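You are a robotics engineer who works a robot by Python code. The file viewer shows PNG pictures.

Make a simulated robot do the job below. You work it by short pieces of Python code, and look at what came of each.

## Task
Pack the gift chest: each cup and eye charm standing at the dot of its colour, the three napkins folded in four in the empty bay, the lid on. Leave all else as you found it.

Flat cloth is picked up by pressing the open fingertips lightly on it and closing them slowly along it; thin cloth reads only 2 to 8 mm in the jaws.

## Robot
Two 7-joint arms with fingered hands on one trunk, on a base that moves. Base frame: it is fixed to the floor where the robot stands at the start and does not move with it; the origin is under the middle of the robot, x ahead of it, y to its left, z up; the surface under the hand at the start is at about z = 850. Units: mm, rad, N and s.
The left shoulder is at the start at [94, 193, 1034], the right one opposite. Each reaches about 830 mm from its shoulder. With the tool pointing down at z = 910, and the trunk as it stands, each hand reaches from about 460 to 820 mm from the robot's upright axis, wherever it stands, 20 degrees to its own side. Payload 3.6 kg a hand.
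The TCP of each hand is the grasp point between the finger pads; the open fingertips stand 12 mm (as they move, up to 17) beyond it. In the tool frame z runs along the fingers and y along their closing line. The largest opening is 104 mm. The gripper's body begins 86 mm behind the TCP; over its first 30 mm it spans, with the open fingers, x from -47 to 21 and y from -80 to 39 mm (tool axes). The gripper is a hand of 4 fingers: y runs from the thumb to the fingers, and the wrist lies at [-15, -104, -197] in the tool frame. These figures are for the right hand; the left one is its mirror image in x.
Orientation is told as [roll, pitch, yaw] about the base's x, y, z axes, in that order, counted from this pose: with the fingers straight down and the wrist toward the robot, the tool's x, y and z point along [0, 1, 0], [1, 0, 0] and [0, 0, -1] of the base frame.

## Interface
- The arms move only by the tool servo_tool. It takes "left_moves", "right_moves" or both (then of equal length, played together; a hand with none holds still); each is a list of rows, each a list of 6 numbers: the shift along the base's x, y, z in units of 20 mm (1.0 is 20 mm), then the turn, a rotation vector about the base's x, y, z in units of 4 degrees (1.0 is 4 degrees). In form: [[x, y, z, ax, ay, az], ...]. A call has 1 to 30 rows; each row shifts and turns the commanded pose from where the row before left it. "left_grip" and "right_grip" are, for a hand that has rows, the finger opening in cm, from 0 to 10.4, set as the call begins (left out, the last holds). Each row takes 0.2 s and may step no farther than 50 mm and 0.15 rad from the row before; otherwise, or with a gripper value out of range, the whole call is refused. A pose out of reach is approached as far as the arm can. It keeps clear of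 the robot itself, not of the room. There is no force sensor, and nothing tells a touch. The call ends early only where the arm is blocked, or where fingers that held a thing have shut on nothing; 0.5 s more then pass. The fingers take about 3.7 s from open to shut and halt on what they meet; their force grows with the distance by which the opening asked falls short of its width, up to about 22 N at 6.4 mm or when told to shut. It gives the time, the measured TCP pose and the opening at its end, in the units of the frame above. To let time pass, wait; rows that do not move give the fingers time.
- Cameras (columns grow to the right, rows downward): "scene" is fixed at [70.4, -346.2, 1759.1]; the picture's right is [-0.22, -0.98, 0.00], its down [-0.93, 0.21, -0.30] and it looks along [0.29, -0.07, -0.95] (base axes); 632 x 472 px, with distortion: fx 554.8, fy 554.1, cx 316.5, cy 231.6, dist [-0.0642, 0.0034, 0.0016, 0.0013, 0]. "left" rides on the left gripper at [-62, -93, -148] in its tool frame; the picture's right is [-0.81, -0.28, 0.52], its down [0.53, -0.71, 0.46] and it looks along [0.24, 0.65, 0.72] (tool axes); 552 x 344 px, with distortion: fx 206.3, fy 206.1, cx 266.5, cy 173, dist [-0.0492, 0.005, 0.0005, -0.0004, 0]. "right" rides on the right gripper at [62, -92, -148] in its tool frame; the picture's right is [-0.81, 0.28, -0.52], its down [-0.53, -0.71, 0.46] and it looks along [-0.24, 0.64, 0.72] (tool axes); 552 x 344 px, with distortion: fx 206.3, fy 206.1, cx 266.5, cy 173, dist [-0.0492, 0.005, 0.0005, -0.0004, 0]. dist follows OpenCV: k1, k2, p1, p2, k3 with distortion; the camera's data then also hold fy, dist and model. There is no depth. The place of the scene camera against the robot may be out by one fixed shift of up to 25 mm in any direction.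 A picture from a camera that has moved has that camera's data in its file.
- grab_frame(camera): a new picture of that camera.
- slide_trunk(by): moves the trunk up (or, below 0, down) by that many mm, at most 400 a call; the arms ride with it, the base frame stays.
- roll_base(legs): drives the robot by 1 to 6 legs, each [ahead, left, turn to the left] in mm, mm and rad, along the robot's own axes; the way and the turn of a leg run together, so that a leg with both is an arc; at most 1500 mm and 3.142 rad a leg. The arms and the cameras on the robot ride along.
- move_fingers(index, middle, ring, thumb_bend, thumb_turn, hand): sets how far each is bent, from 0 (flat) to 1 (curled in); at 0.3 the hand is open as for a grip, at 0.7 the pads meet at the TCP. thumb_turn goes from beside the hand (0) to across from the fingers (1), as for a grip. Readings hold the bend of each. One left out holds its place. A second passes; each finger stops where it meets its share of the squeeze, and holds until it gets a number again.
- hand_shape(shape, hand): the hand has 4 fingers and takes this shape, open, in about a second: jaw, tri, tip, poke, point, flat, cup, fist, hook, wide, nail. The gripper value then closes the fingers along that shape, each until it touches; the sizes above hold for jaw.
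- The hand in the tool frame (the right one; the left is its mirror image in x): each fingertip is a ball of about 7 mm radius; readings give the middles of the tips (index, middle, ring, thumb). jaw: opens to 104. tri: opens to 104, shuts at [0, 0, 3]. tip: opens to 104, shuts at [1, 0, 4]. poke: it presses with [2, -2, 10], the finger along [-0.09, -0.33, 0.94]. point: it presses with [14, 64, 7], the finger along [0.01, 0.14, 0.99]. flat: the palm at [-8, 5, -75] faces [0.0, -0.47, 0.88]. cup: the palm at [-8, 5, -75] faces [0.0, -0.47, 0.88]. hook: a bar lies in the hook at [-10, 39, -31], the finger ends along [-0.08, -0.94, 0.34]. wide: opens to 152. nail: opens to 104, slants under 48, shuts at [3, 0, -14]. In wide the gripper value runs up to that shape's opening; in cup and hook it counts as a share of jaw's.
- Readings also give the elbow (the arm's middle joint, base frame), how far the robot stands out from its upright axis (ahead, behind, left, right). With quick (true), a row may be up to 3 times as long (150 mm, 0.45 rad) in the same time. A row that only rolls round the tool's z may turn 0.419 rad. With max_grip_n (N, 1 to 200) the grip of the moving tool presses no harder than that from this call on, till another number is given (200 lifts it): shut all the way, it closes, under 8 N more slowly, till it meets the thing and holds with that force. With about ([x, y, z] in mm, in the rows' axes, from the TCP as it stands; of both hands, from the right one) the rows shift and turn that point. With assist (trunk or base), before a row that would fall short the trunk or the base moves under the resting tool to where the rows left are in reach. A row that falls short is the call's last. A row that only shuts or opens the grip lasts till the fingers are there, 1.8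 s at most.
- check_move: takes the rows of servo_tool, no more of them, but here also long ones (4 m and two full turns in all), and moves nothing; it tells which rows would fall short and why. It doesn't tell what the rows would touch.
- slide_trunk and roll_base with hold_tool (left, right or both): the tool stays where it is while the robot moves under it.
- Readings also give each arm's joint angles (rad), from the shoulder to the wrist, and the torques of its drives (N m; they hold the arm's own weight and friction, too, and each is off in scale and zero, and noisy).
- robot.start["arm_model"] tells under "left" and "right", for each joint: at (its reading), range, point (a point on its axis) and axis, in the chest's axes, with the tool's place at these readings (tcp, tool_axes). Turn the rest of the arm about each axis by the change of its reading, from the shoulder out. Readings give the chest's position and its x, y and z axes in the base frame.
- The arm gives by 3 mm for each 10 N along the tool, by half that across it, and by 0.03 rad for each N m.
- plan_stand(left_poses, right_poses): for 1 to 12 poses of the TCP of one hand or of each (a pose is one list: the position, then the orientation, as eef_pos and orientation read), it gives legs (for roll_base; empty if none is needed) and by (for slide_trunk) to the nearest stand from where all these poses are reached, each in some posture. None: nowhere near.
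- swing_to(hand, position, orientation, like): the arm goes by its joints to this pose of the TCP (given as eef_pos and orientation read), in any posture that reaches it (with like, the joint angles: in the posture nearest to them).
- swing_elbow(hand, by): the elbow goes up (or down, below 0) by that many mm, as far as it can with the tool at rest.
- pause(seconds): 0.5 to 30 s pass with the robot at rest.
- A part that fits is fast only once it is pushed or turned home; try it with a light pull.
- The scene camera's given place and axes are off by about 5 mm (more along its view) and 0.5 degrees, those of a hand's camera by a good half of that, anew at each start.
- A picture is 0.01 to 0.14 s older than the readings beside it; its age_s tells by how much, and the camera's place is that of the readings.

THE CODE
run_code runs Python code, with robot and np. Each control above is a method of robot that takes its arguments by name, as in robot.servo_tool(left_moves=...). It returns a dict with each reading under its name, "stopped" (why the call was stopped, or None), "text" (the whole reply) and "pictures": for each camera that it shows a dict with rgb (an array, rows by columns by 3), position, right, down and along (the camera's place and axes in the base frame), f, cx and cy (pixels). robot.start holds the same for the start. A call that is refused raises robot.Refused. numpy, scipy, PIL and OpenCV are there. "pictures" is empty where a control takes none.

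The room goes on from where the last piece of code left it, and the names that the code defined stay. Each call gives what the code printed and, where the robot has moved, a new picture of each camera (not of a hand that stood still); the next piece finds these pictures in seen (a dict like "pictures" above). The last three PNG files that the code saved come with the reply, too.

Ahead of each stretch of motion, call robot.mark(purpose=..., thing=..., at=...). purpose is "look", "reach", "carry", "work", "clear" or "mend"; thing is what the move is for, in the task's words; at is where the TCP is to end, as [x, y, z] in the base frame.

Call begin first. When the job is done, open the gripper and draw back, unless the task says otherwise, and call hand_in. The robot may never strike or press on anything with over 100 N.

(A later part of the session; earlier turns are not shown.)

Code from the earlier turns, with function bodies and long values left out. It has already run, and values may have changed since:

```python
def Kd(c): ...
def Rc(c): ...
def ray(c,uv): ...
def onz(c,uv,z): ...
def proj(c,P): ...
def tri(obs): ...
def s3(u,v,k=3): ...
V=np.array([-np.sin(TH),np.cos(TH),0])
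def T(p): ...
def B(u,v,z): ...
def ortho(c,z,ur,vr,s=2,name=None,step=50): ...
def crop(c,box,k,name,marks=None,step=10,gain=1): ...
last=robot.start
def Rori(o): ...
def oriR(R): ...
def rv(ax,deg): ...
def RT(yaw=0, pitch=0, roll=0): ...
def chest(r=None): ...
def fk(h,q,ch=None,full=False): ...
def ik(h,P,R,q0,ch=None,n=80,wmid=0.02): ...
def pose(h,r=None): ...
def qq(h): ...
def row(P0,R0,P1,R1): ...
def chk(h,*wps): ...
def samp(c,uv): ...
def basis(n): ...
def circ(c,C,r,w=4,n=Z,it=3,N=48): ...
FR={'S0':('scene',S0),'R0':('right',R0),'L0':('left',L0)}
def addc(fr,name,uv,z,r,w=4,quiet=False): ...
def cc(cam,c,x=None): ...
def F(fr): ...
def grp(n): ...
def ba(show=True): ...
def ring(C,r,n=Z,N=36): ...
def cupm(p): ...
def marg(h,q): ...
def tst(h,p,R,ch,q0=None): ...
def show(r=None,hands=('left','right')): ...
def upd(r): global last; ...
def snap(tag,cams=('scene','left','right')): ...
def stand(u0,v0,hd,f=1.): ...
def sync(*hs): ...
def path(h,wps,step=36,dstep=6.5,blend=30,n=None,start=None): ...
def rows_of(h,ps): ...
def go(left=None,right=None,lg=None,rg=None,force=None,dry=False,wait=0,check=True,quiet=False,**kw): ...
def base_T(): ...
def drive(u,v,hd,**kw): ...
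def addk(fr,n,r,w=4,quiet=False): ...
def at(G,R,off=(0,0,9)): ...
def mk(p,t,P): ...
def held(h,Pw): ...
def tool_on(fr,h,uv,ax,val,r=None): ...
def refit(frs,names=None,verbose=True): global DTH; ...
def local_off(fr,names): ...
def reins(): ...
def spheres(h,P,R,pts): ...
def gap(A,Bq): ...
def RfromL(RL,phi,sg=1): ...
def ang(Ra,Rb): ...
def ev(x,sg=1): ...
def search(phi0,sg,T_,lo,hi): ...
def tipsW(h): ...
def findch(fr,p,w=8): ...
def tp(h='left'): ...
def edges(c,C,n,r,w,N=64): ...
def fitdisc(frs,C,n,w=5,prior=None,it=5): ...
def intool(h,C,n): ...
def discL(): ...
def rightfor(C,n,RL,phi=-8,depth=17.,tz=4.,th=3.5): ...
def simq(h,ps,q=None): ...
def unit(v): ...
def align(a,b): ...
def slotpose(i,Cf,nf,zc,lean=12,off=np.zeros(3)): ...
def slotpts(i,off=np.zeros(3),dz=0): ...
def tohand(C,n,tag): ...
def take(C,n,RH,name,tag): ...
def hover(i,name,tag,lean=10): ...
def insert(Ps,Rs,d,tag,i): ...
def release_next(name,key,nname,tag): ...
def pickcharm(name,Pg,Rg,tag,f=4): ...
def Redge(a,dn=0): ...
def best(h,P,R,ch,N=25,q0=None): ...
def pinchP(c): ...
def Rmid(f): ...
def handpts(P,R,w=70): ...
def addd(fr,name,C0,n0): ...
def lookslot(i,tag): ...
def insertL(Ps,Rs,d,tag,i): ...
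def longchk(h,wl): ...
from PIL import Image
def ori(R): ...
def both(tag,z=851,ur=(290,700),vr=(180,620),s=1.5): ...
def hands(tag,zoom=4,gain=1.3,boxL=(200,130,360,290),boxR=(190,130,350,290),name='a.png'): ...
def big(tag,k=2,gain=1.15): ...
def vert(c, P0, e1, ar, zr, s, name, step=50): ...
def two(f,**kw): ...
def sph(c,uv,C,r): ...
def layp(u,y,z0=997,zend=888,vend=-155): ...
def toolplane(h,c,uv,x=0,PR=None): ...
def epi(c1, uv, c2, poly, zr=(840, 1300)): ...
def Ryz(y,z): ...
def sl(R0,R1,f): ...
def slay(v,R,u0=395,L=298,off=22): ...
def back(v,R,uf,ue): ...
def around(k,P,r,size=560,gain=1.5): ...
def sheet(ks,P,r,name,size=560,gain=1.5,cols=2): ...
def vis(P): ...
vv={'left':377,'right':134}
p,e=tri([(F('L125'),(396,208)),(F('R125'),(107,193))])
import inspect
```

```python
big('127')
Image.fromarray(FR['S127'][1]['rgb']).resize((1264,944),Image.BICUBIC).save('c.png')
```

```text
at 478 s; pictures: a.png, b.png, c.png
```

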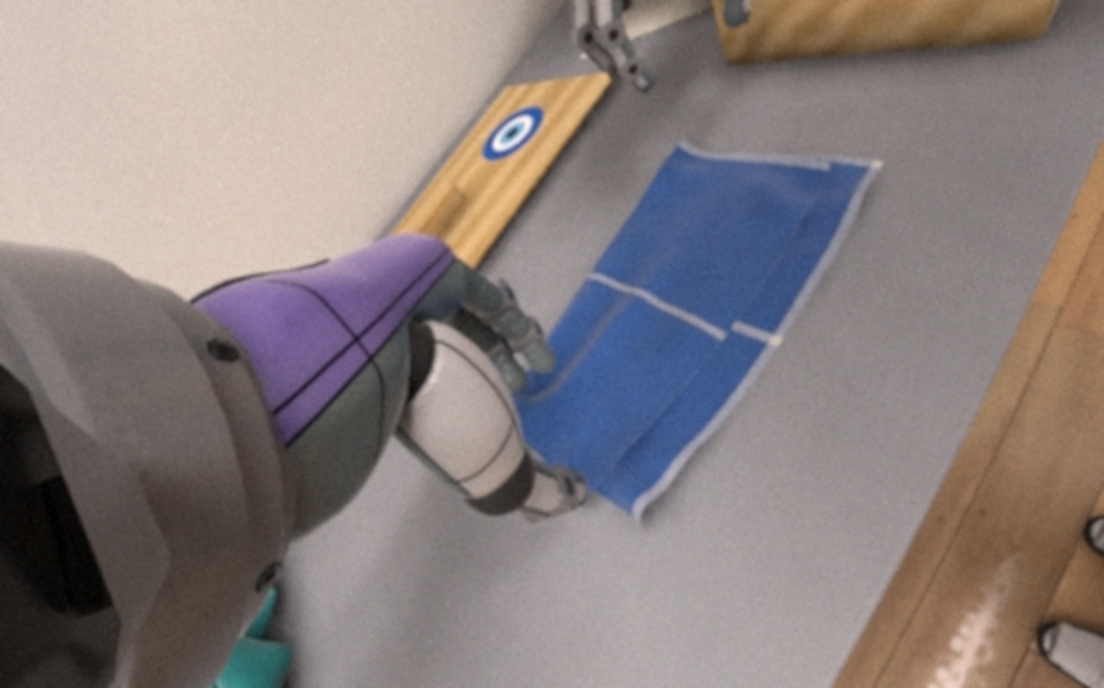

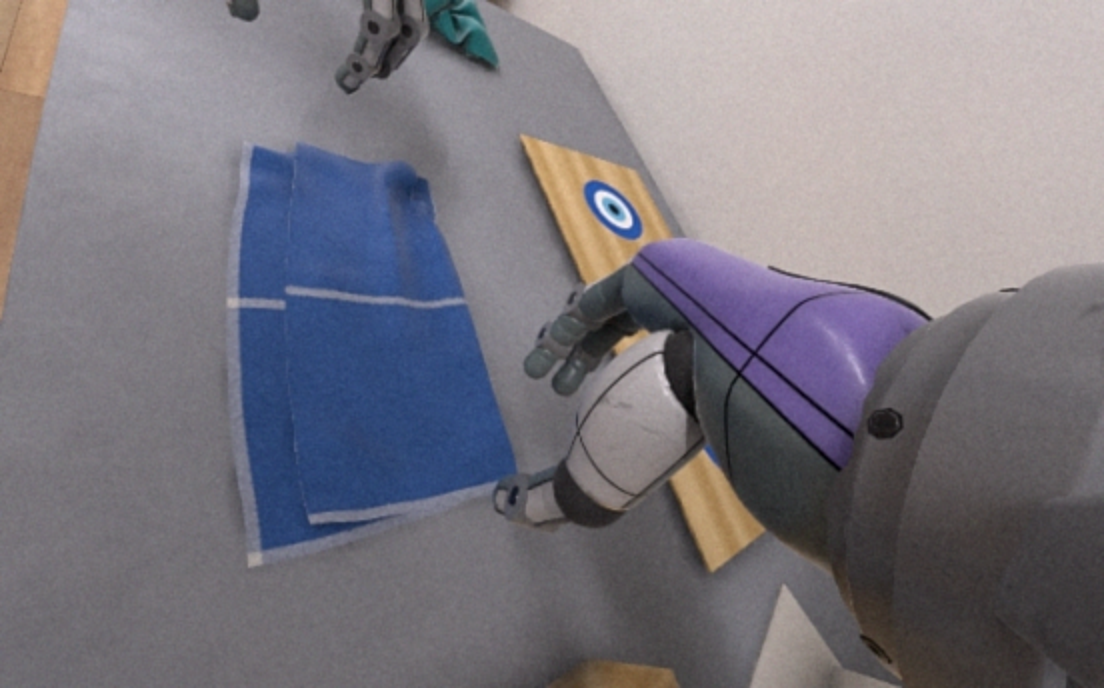

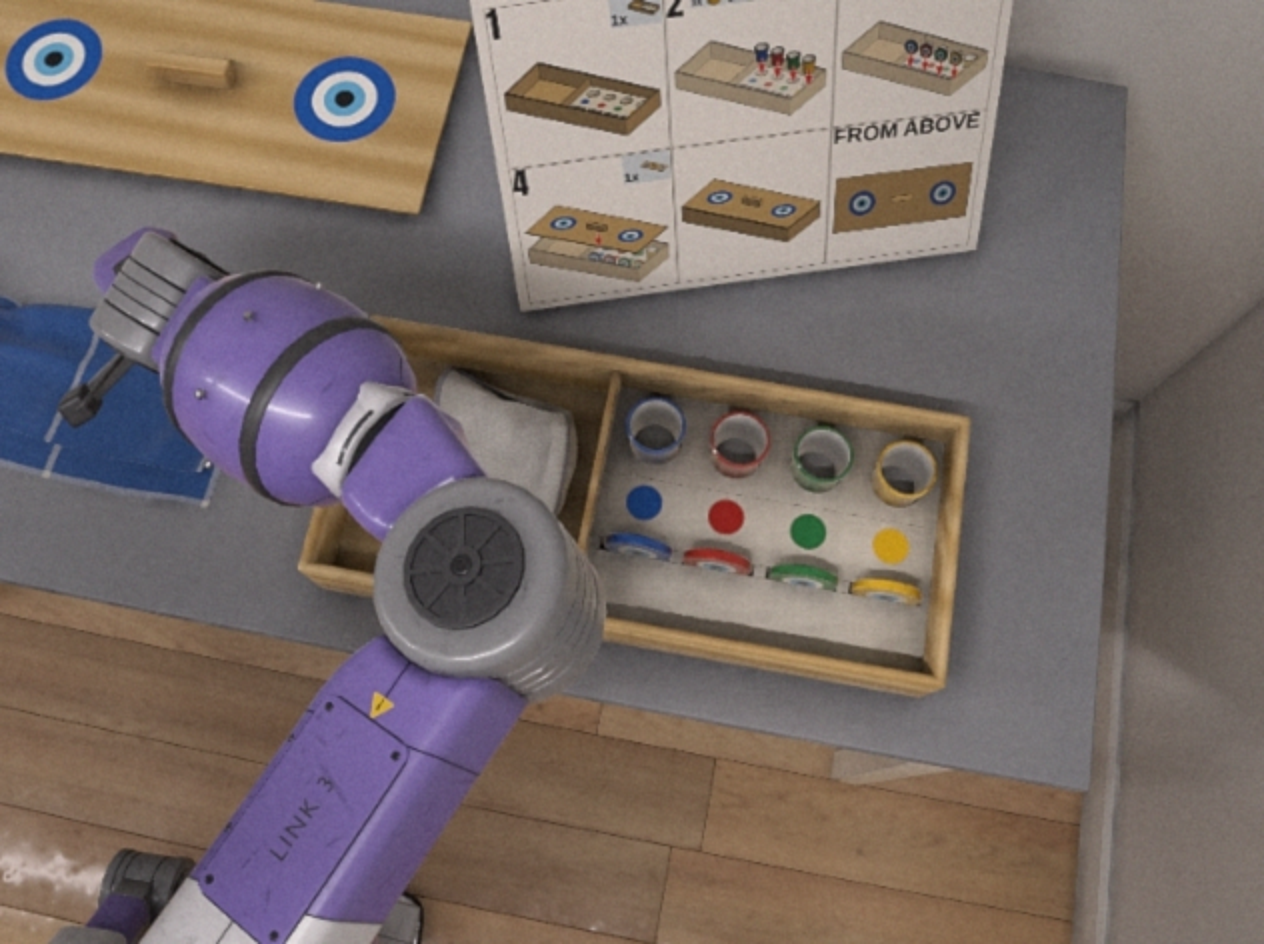

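```python
wl=[(B(434,300,925),RT(-75)),(B(435,268,890),RT(-90),24),(B(435,268,863),RT(-90),12)]
wr=[(B(535,200,945),RT(75)),(B(545,255,912),RT(87),20)]
go(left=wl,right=wr,dry=True)
mk('reach','blue napkin',B(435,268,863))
go(left=wl,right=wr,blend=15)
snap('128',('left','right'))
mk('work','blue napkin',B(420,268,863))
go(left=[(B(420,268,863),RT(-90),5)])
snap('129',('left','right'))
ortho(F('R128'),853,(330,600),(90,440),2.5,'a.png');ortho(F('R129'),853,(330,600),(90,440),2.5,'b.png');ortho(F('L129'),853,(330,600),(90,440),2.5,'c.png')
```

```text
13 rows: every row is in reach
left fingertips at the last pose, as now bent (base frame): [[486.0, 47.0, 859.0], [502.0, 40.0, 859.0], [532.0, 69.0, 919.0], [520.0, 103.0, 860.0]]
right fingertips at the last pose, as now bent (base frame): [[608.0, 49.0, 908.0], [624.0, 41.0, 908.0], [621.0, -1.0, 967.0], [587.0, -13.0, 909.0]]
left T [436.  267.7 862.9] err [ 1.  -0.3 -0.1] [-0.  -0.1  0. ] w 48.8 t 481.3
right T [545.1 254.4 911.7] err [ 0.1 -0.6 -0.3] [ 0.2  0.  -0.1] w 48.5 t 481.3
left T [421.3 267.5 863.1] err [ 1.3 -0.5  0.1] [-0.1 -0.2  0. ] w 48.5 t 482.5
at 483 s; pictures: scene, right, left, a.png, b.png, c.png
```

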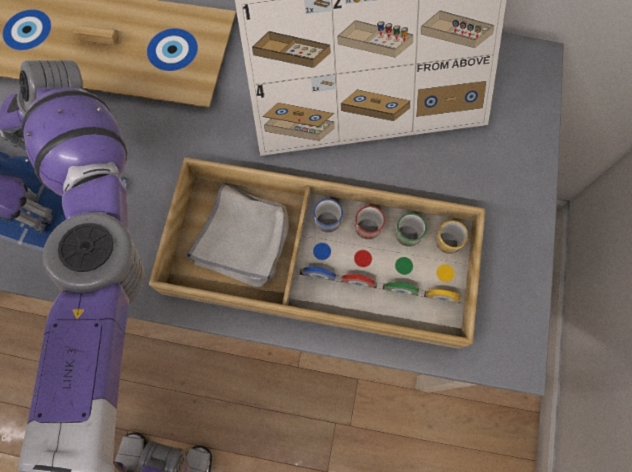

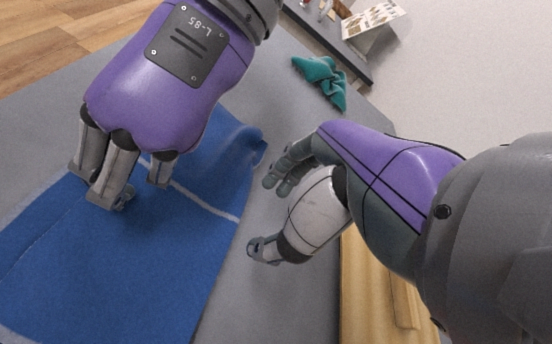

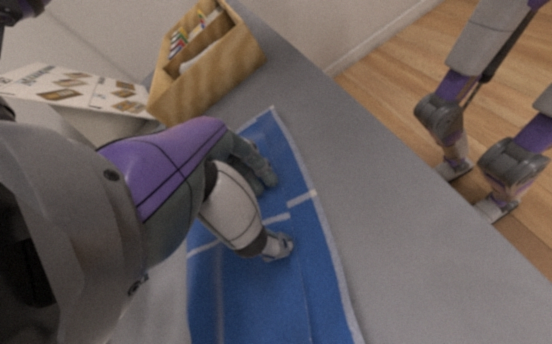

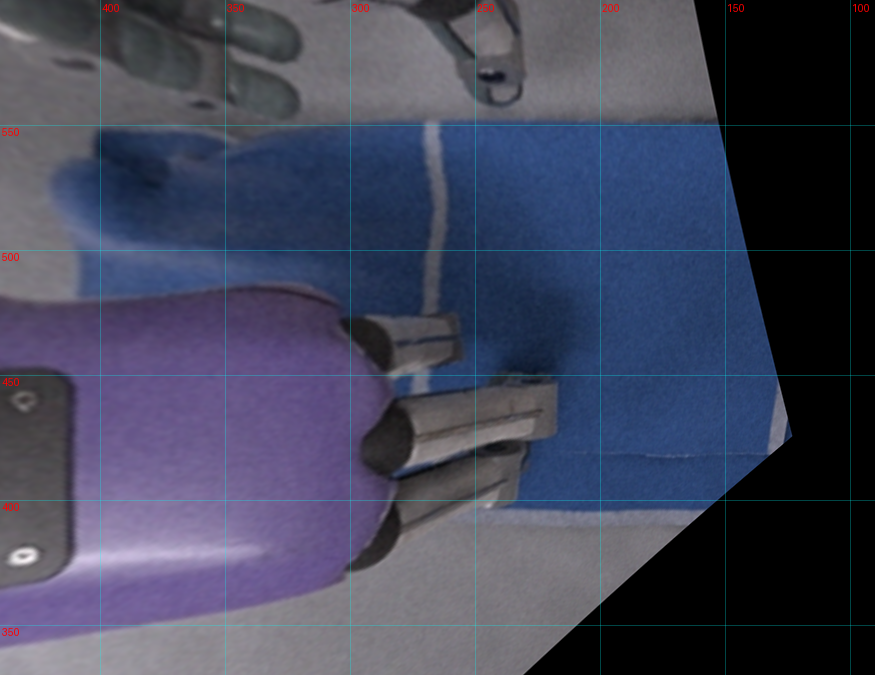

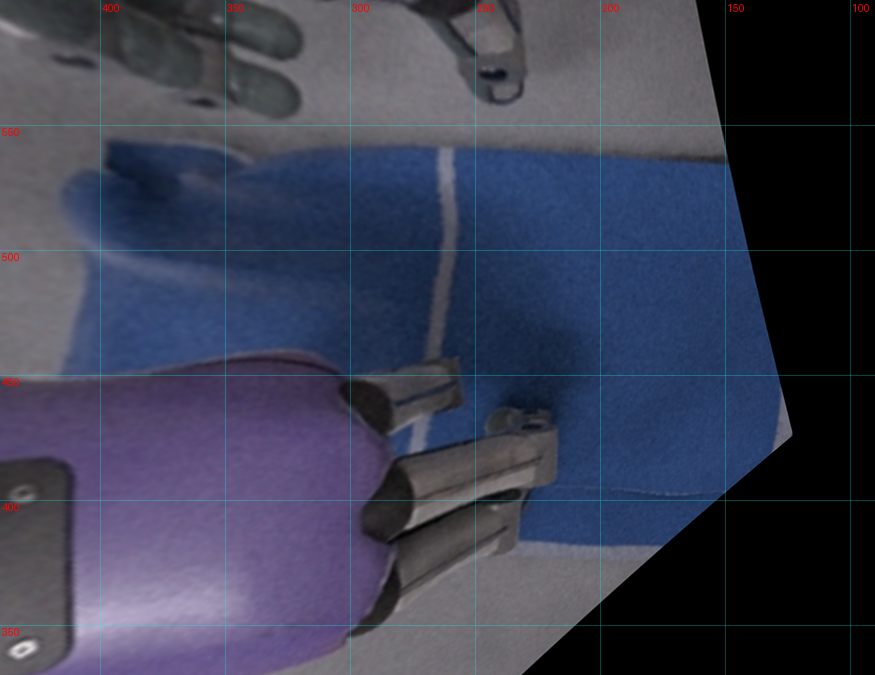

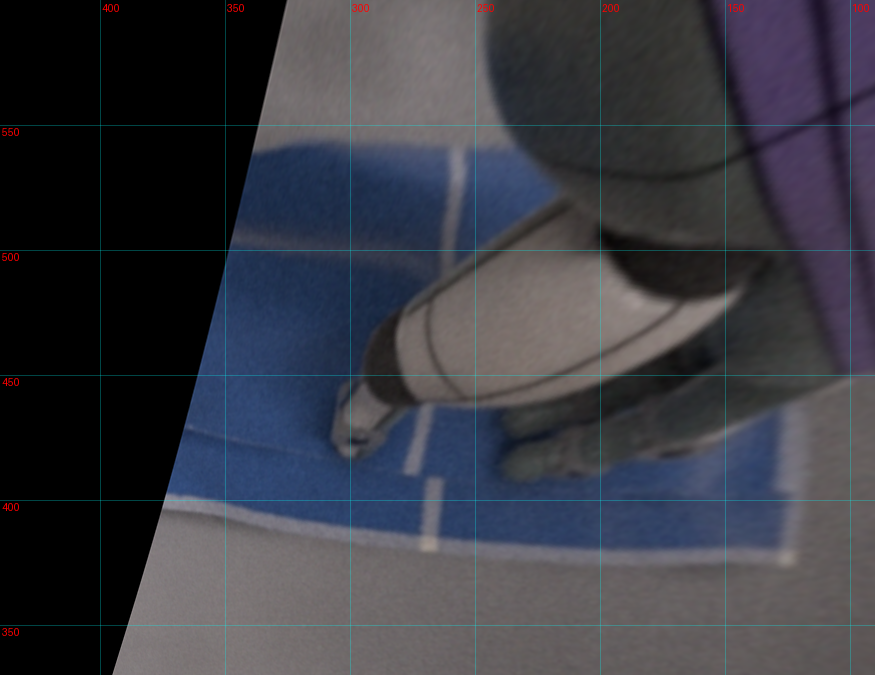

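```python
mk('reach','blue napkin',B(407,268,859.5))
go(left=[(B(420,268,873),RT(-91),10),(B(407,268,873),RT(-94),10),(B(406,268,859.5),RT(-94),8)],right=[(B(526,257,890),RT(85),14),(B(524,257,859.5),RT(85),10)],blend=15)
snap('130',('left','right'))
mk('work','blue napkin',B(406,268,905))
go(left=[],right=[],lg=0,rg=0,force=18,wait=9)
go(left=[(B(407,268,905),RT(-94),14)],right=[(B(523,257,905),RT(85),14)])
show()
snap('131',('left','right'));big('131')
```

```text
left T [406.8 266.9 862.1] err [ 0.8 -1.1  2.6] [-0.4 -0.3  0.3] w 48.8 t 484.2
right T [524.9 256.  862.2] err [ 0.9 -1.   2.7] [ 0.2 -0.1 -0.1] w 49.0 t 484.2
left T [407.8 267.1 862.7] err [ 1.8 -0.9  3.2] [-0.3 -0.6  0.3] w 0.0 t 488.6
right T [524.5 257.4 864.2] err [0.5 0.4 4.7] [ 0.2 -0.2 -0.1] w 0.0 t 488.6
left T [408.1 267.7 905.5] err [ 1.1 -0.3  0.5] [-0.2 -0.4  0.2] w 0.0 t 489.9
right T [523.4 255.8 905.1] err [ 0.4 -1.2  0.1] [ 0.1 -0.1 -0.1] w 0.0 t 489.9
t 489.9 stopped None
left T [408.1 267.7 905.5] rpyT [  0.4   0.  -93.8] w 0.0 tri q [1.73, 0.937, -1.552, 1.726, 1.937, -1.011, -1.051] elbT [ 209.7  552.8 1156. ]
   bend [0.71, 0.71, 1.0, 0.7, 1.0] tips [[-10.5, -1.1, 3.5], [12.2, 2.3, 2.5], [25.4, -3.7, -66.4], [1.6, -7.0, 2.7]]
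right T [523.4 255.8 905.1] rpyT [-0.  -0.1 84.9] w 0.0 tri q [1.801, 0.028, -1.599, 0.862, 1.902, -0.923, -0.813] elbT [ 320.4  -45.5 1149. ]
   bend [0.71, 0.71, 1.0, 0.68, 1.0] tips [[10.1, -1.4, 2.0], [-6.8, 2.7, 3.8], [-25.1, -3.6, -65.5], [-0.3, -13.7, 4.5]]
at 490 s; pictures: scene, right, left, a.png, b.png
```

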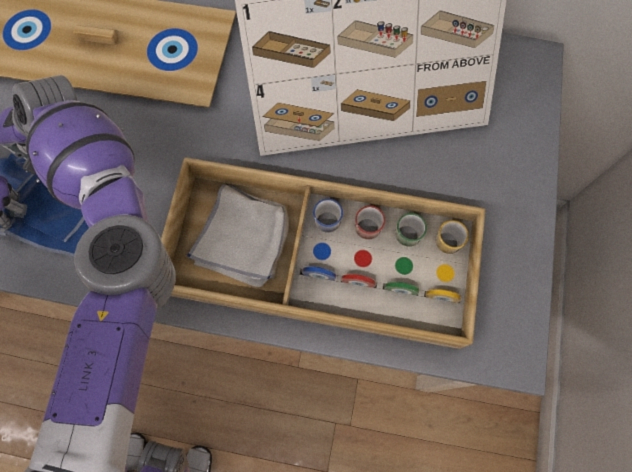

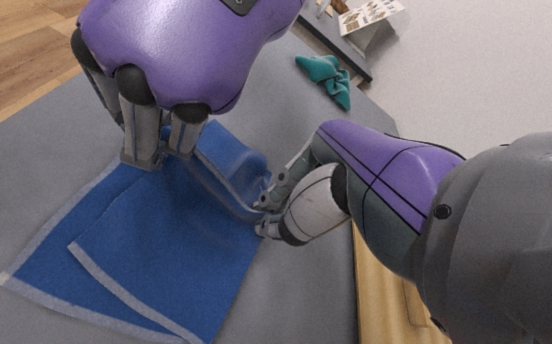

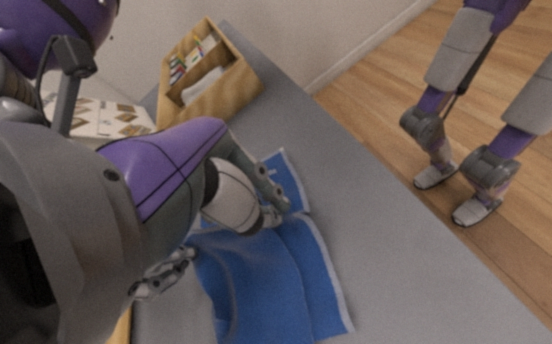

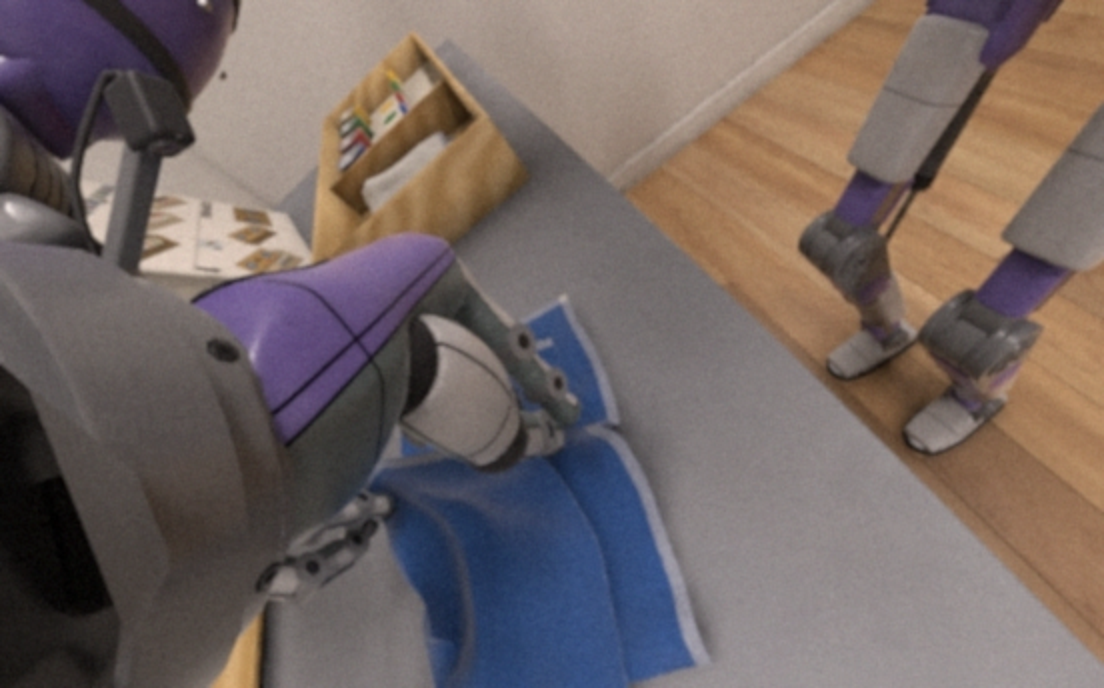

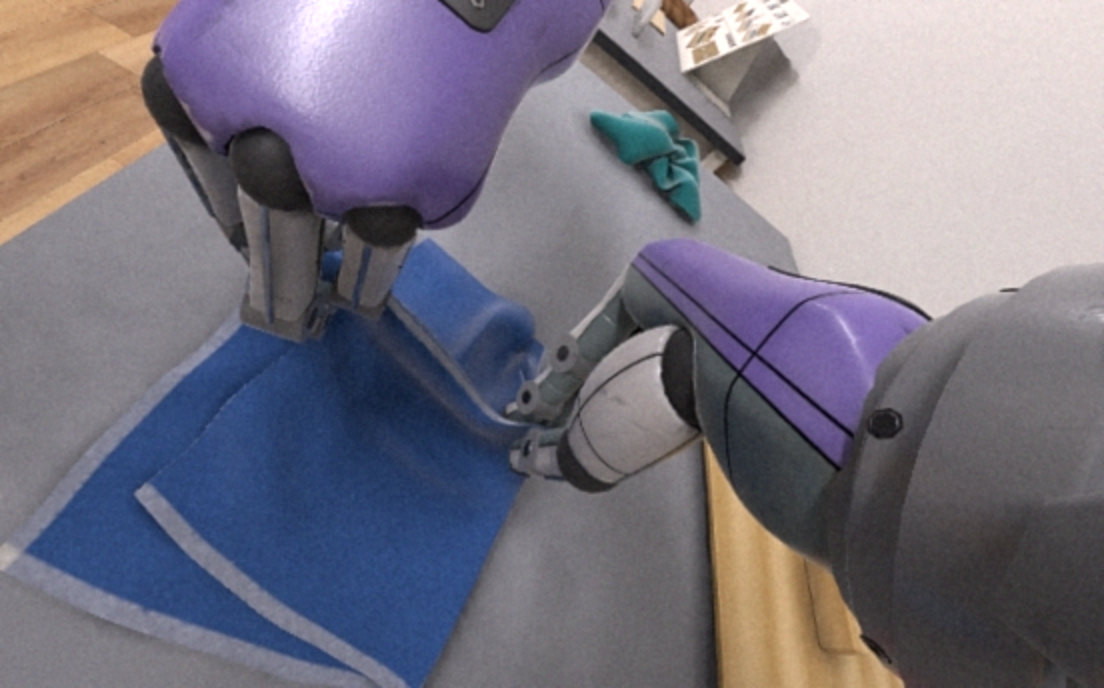

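```python
crop(FR['L131'][1],(230,130,370,344),5,'a.png',step=20)
crop(FR['R131'][1],(60,100,290,280),5,'b.png',step=20,gain=1.4)
I1=ortho(F('R131'),853,(330,600),(90,440),2,'c.png');I2=ortho(F('L131'),853,(330,600),(90,440),2,'d.png')
Image.fromarray(np.hstack([np.array(Image.open('c.png')),np.array(Image.open('d.png'))])).save('c.png')
import os;os.remove('d.png')
```

```text
at 490 s; pictures: a.png, b.png, c.png
```

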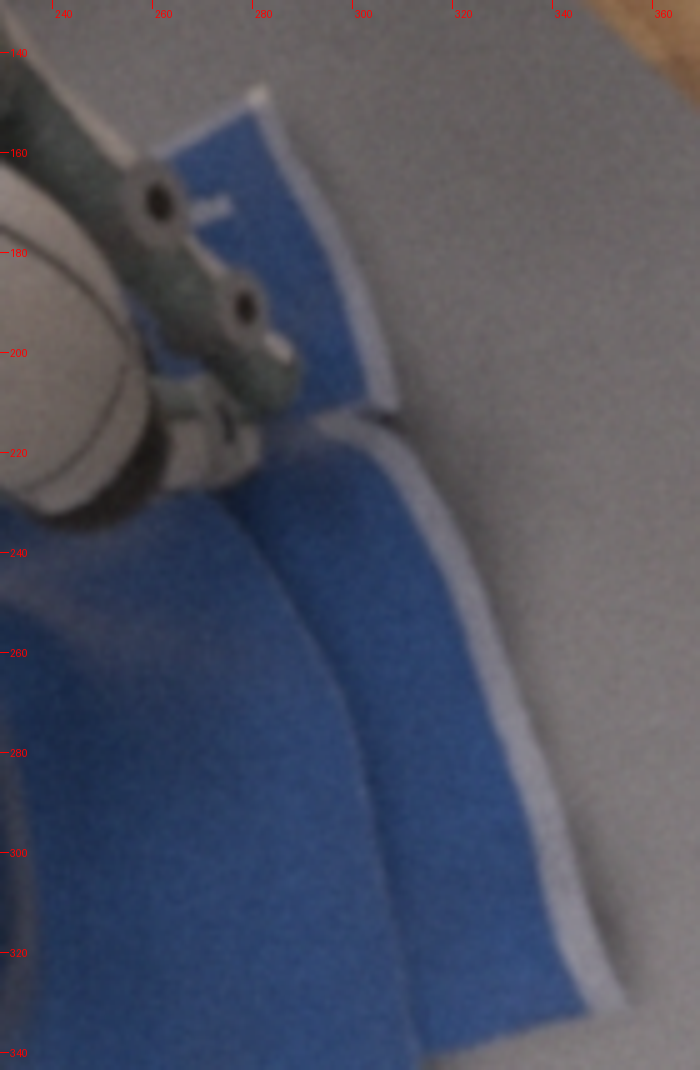

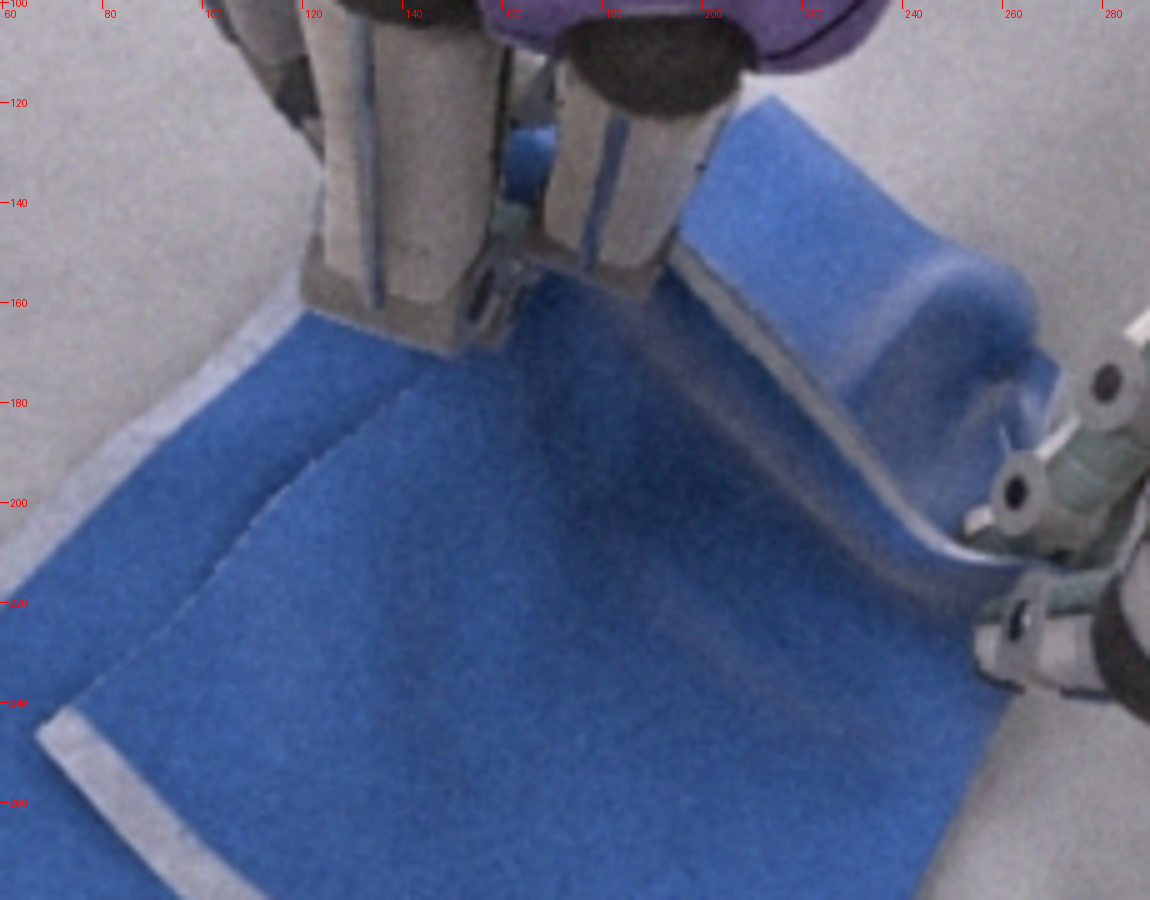

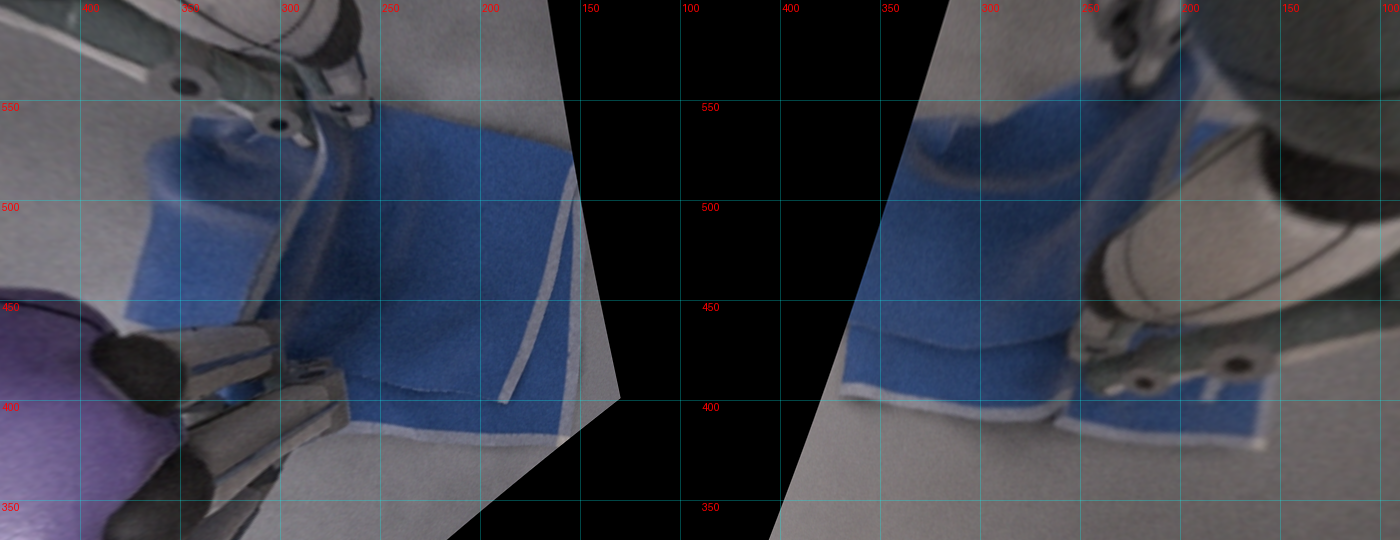

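```python
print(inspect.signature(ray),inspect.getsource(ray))
c=F('L131')
def onv(c,uv,v):
    r=ray(c,uv);o,d=(r if isinstance(r,tuple) else (np.array(c['position']),r))
    t=(v-o@V)/(d@V);return T(o+t*d)
for uv in [(293,215),(300,212),(308,212),(283,221),(275,228)]:
    print(uv,[np.round(onv(c,uv,v)) for v in (258,263,268,273)])
P,R=pose('left')
for t in last['left_fingertips'] if 'left_fingertips' in last else []: print(t)
print([k for k in last.keys()])
crop(FR['L130'][1],(230,130,370,344),5,'b.png',step=20)
crop(FR['L131'][1],(250,180,330,260),12,'a.png',step=10,gain=1.8)
```

```text
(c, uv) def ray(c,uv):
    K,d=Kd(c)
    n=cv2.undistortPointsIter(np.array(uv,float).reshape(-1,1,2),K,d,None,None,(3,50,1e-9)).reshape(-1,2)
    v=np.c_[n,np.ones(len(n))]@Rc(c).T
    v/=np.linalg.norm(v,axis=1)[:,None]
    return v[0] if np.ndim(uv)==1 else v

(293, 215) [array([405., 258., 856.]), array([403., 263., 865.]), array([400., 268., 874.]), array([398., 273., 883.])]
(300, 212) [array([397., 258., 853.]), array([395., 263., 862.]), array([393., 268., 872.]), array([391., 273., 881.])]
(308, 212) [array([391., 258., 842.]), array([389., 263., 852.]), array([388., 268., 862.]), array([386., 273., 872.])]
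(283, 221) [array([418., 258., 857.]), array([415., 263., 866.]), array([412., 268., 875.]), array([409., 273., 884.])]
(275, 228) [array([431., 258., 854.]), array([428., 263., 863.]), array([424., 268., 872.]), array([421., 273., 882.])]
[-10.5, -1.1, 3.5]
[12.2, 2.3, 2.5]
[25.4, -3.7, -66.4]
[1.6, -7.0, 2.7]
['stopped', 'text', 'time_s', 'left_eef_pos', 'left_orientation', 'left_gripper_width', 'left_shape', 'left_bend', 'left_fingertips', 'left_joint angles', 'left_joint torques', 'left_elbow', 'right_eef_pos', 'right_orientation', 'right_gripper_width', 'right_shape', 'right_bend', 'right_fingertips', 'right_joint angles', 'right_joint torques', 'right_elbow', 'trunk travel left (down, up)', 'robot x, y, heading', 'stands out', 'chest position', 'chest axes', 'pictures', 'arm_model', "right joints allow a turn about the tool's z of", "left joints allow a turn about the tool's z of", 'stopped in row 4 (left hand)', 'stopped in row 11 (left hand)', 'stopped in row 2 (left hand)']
at 490 s; pictures: b.png, a.png
```

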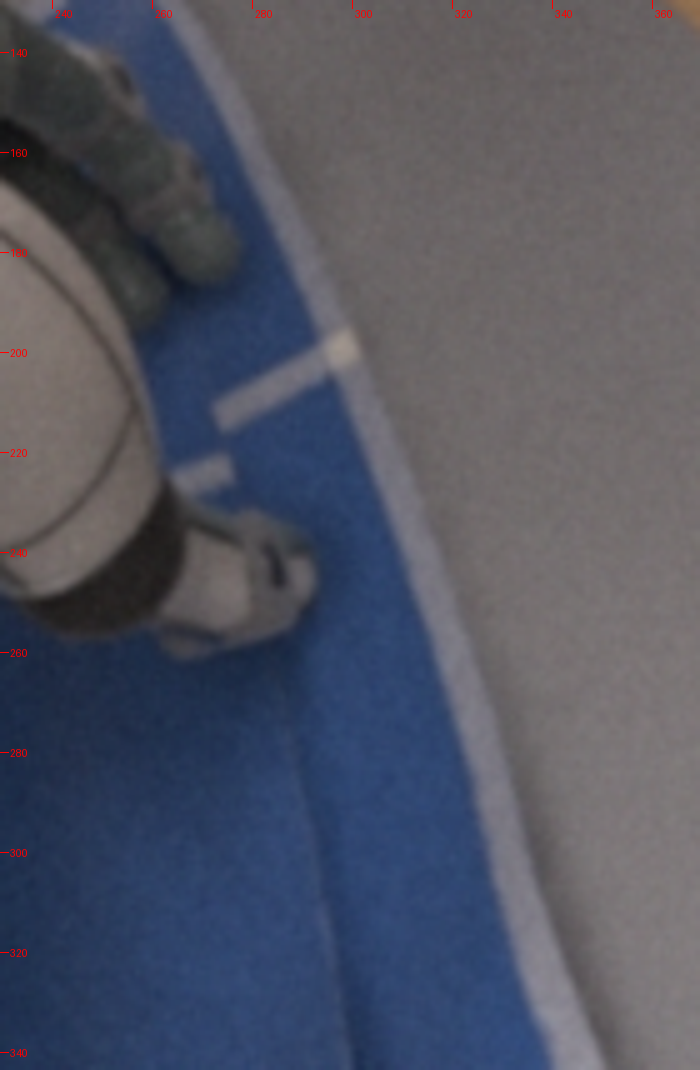

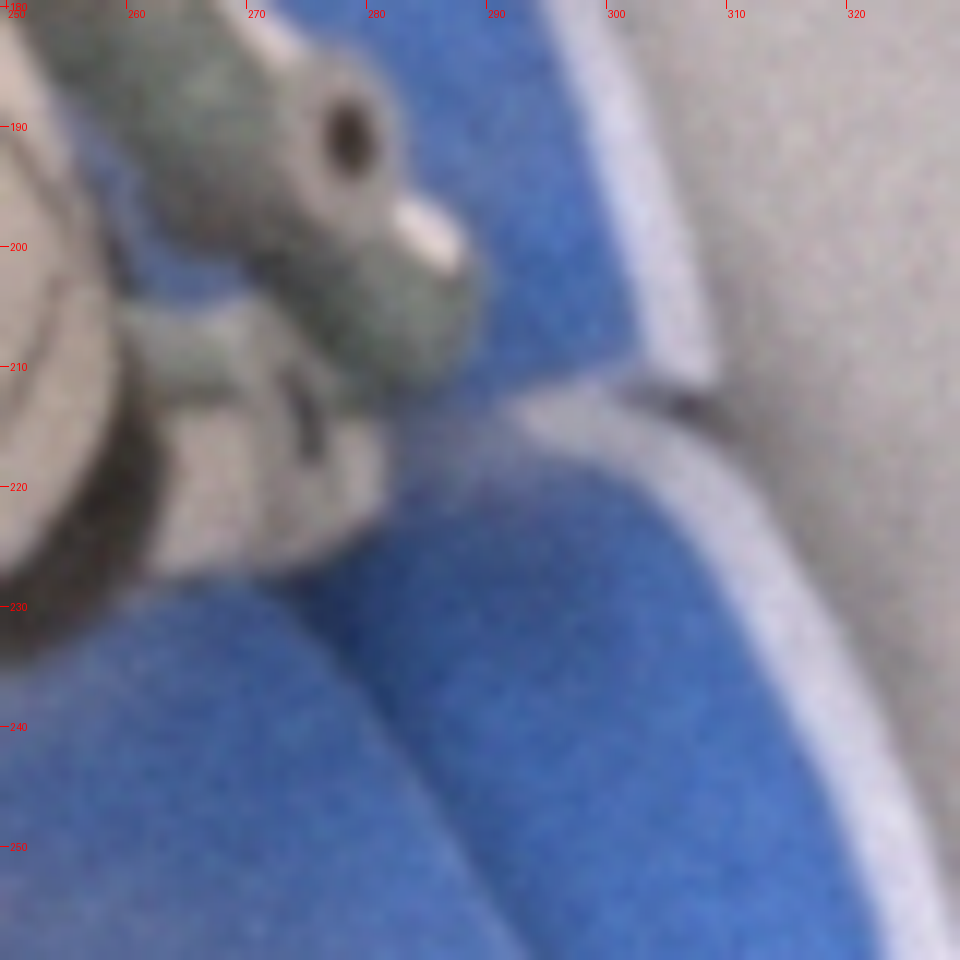

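```python
mk('mend','blue napkin',B(416,270,890))
go(left=[(B(409,269,896),RT(-94),8)],right=[(B(523,257,894),RT(85),8)],quiet=True)
go(left=[(B(414,270,890),RT(-94),4)],lg=42,wait=2)
snap('132',('left','right'))
crop(FR['L132'][1],(200,130,370,344),4.5,'a.png',step=20,gain=1.4)
crop(FR['R132'][1],(40,80,290,300),4.5,'b.png',step=20,gain=1.3)
```

```text
left T [415.  270.1 890.2] err [1.  0.1 0.2] [-0.1 -0.3  0.3] w 41.4 t 492.0
Traceback (most recent call last):
  File "code174", line 5, in <module>
    crop(FR['L132'][1],(200,130,370,344),4.5,'a.png',step=20,gain=1.4)
    ~~~~^^^^^^^^^^^^^^^^^^^^^^^^^^^^^^^^^^^^^^^^^^^^^^^^^^^^^^^^^^^^^^
  File "code3", line 28, in crop
    I=Image.fromarray(a).crop(box).resize(((x1-x0)*k,(y1-y0)*k),Image.BICUBIC);D=ImageDraw.Draw(I,'RGBA')
TypeError: 'float' object cannot be interpreted as an integer
at 492 s; pictures: scene, right, left
```

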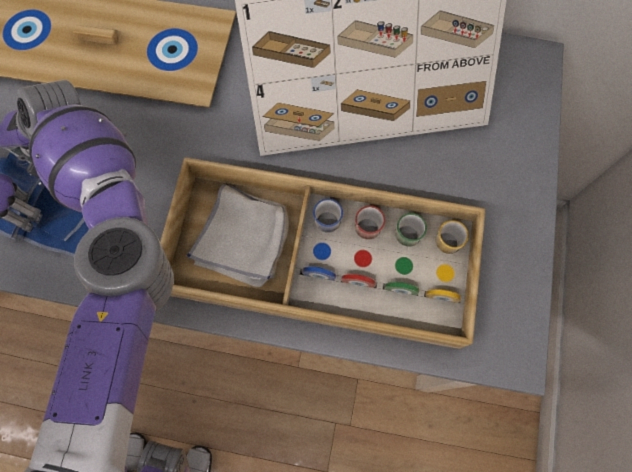

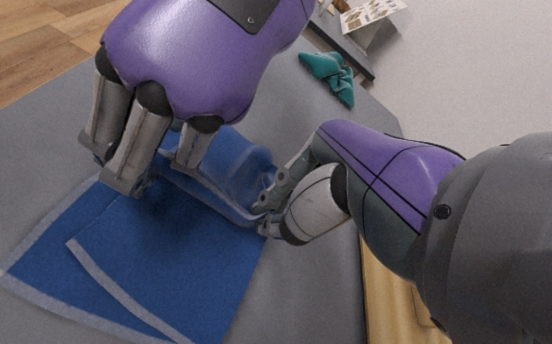

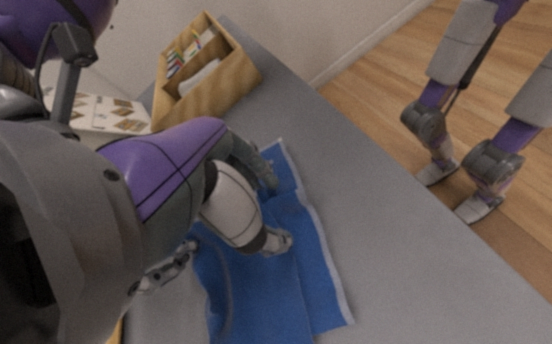

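```python
crop(FR['L132'][1],(230,130,350,290),6,'a.png',step=10,gain=1.7)
crop(FR['R132'][1],(60,100,290,280),5,'b.png',step=20,gain=1.5)
c=F('L132')
for uv in [(296,190),(262,205),(275,196)]:
    print(uv,[np.round(onv(c,uv,v)) for v in (245,250,258,263,268)])
```

```text
(296, 190) [array([393., 245., 855.]), array([391., 250., 863.]), array([389., 258., 875.]), array([388., 263., 882.]), array([387., 268., 890.])]
(262, 205) [array([431., 245., 868.]), array([428., 250., 875.]), array([423., 258., 886.]), array([420., 263., 893.]), array([418., 268., 900.])]
(275, 196) [array([413., 245., 868.]), array([411., 250., 875.]), array([408., 258., 886.]), array([405., 263., 893.]), array([403., 268., 900.])]
at 492 s; pictures: a.png, b.png
```

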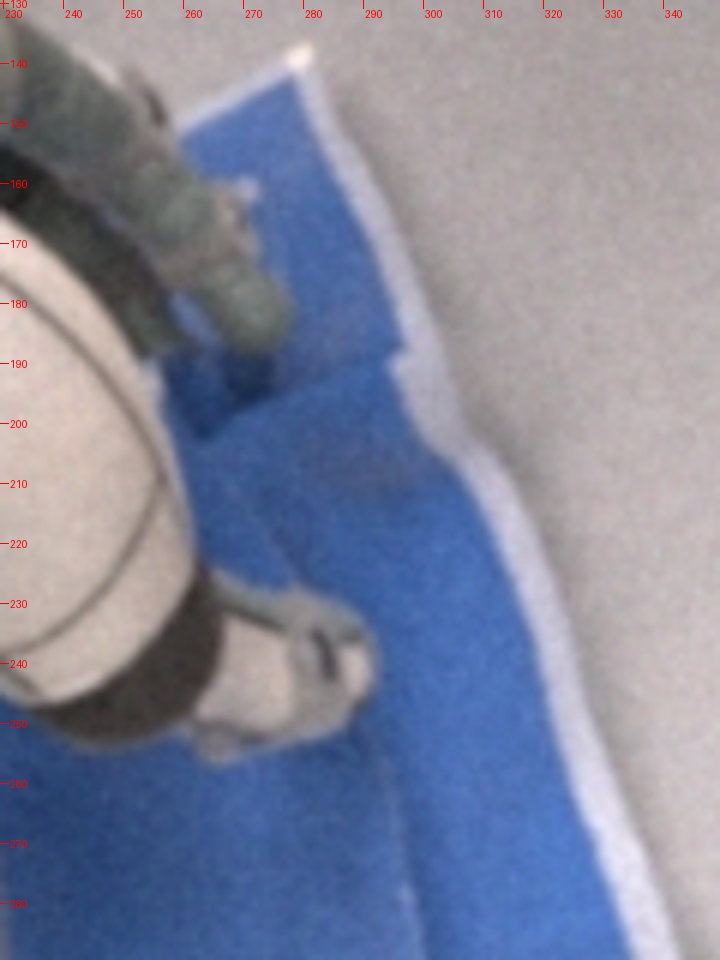

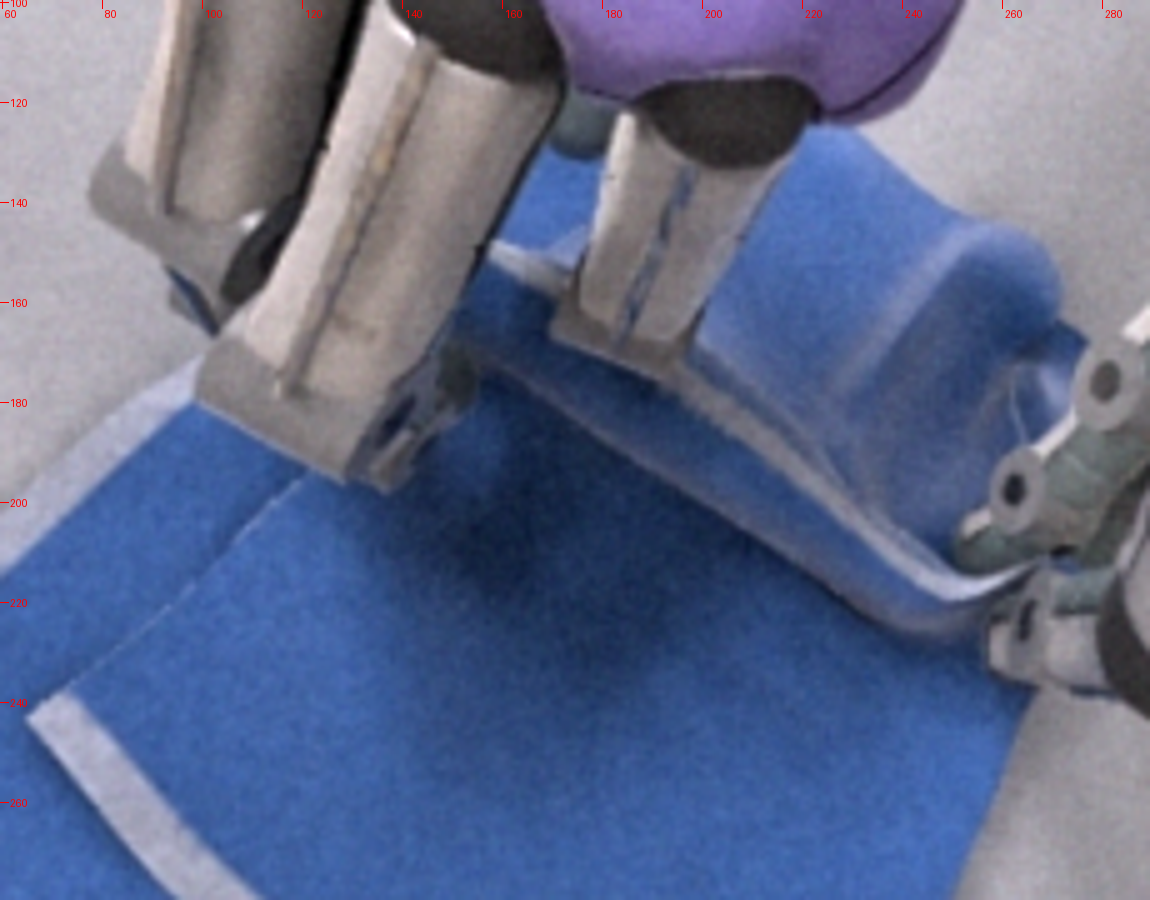

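```python
mk('mend','blue napkin',B(417,264,860))
go(left=[(B(417,264,878),RT(-94),10),(B(417,264,860),RT(-94),8)],right=[(B(522,257,884),RT(85),8)],lg=52,blend=5)
snap('133',('left',))
go(left=[],lg=0,force=18,wait=9)
print(last['left_fingertips'])
snap('134',('left',))
go(left=[(B(415,264,905),RT(-94),12)],right=[(B(522,257,905),RT(85),12)])
print(last['left_fingertips'],last['right_fingertips'])
snap('135',('left','right'))
ims=[Image.fromarray(FR[k][1]['rgb']).crop((220,120,360,330)).resize((490,735),Image.BICUBIC) for k in('L133','L134','L135')]
Image.fromarray(np.clip(np.hstack([np.array(i) for i in ims])*1.5,0,255).astype('u1')).save('a.png')
crop(FR['R135'][1],(0,80,290,344),4,'b.png',step=20,gain=1.3)
```

```text
left T [417.7 263.2 862.4] err [ 0.7 -0.8  2.4] [-0.4 -0.3  0.2] w 51.5 t 493.3
right T [522.3 255.9 884.6] err [ 0.3 -1.1  0.6] [ 0.1 -0.1 -0. ] w 0.0 t 493.3
left T [418.5 263.5 863.8] err [ 1.5 -0.5  3.8] [-0.2 -0.4  0.2] w 0.0 t 497.5
[[-8.0, 3.1, 3.8], [8.3, 4.8, 2.4], [24.8, -4.5, -66.0], [0.3, -9.5, 4.2]]
left T [415.8 263.6 904.9] err [ 0.8 -0.4 -0.1] [-0.1 -0.3  0.3] w 0.0 t 498.8
right T [522.7 256.3 905.1] err [ 0.7 -0.7  0.1] [ 0.2  0.  -0.1] w 0.0 t 498.8
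[[-8.0, 3.1, 3.8], [9.5, 4.1, 3.3], [24.8, -4.5, -66.0], [-0.8, -8.5, 4.3]] [[10.1, -4.3, 1.4], [-6.8, 2.7, 3.8], [-25.1, -3.6, -65.5], [-2.3, -12.7, 3.3]]
at 499 s; pictures: scene, right, left, a.png, b.png
```

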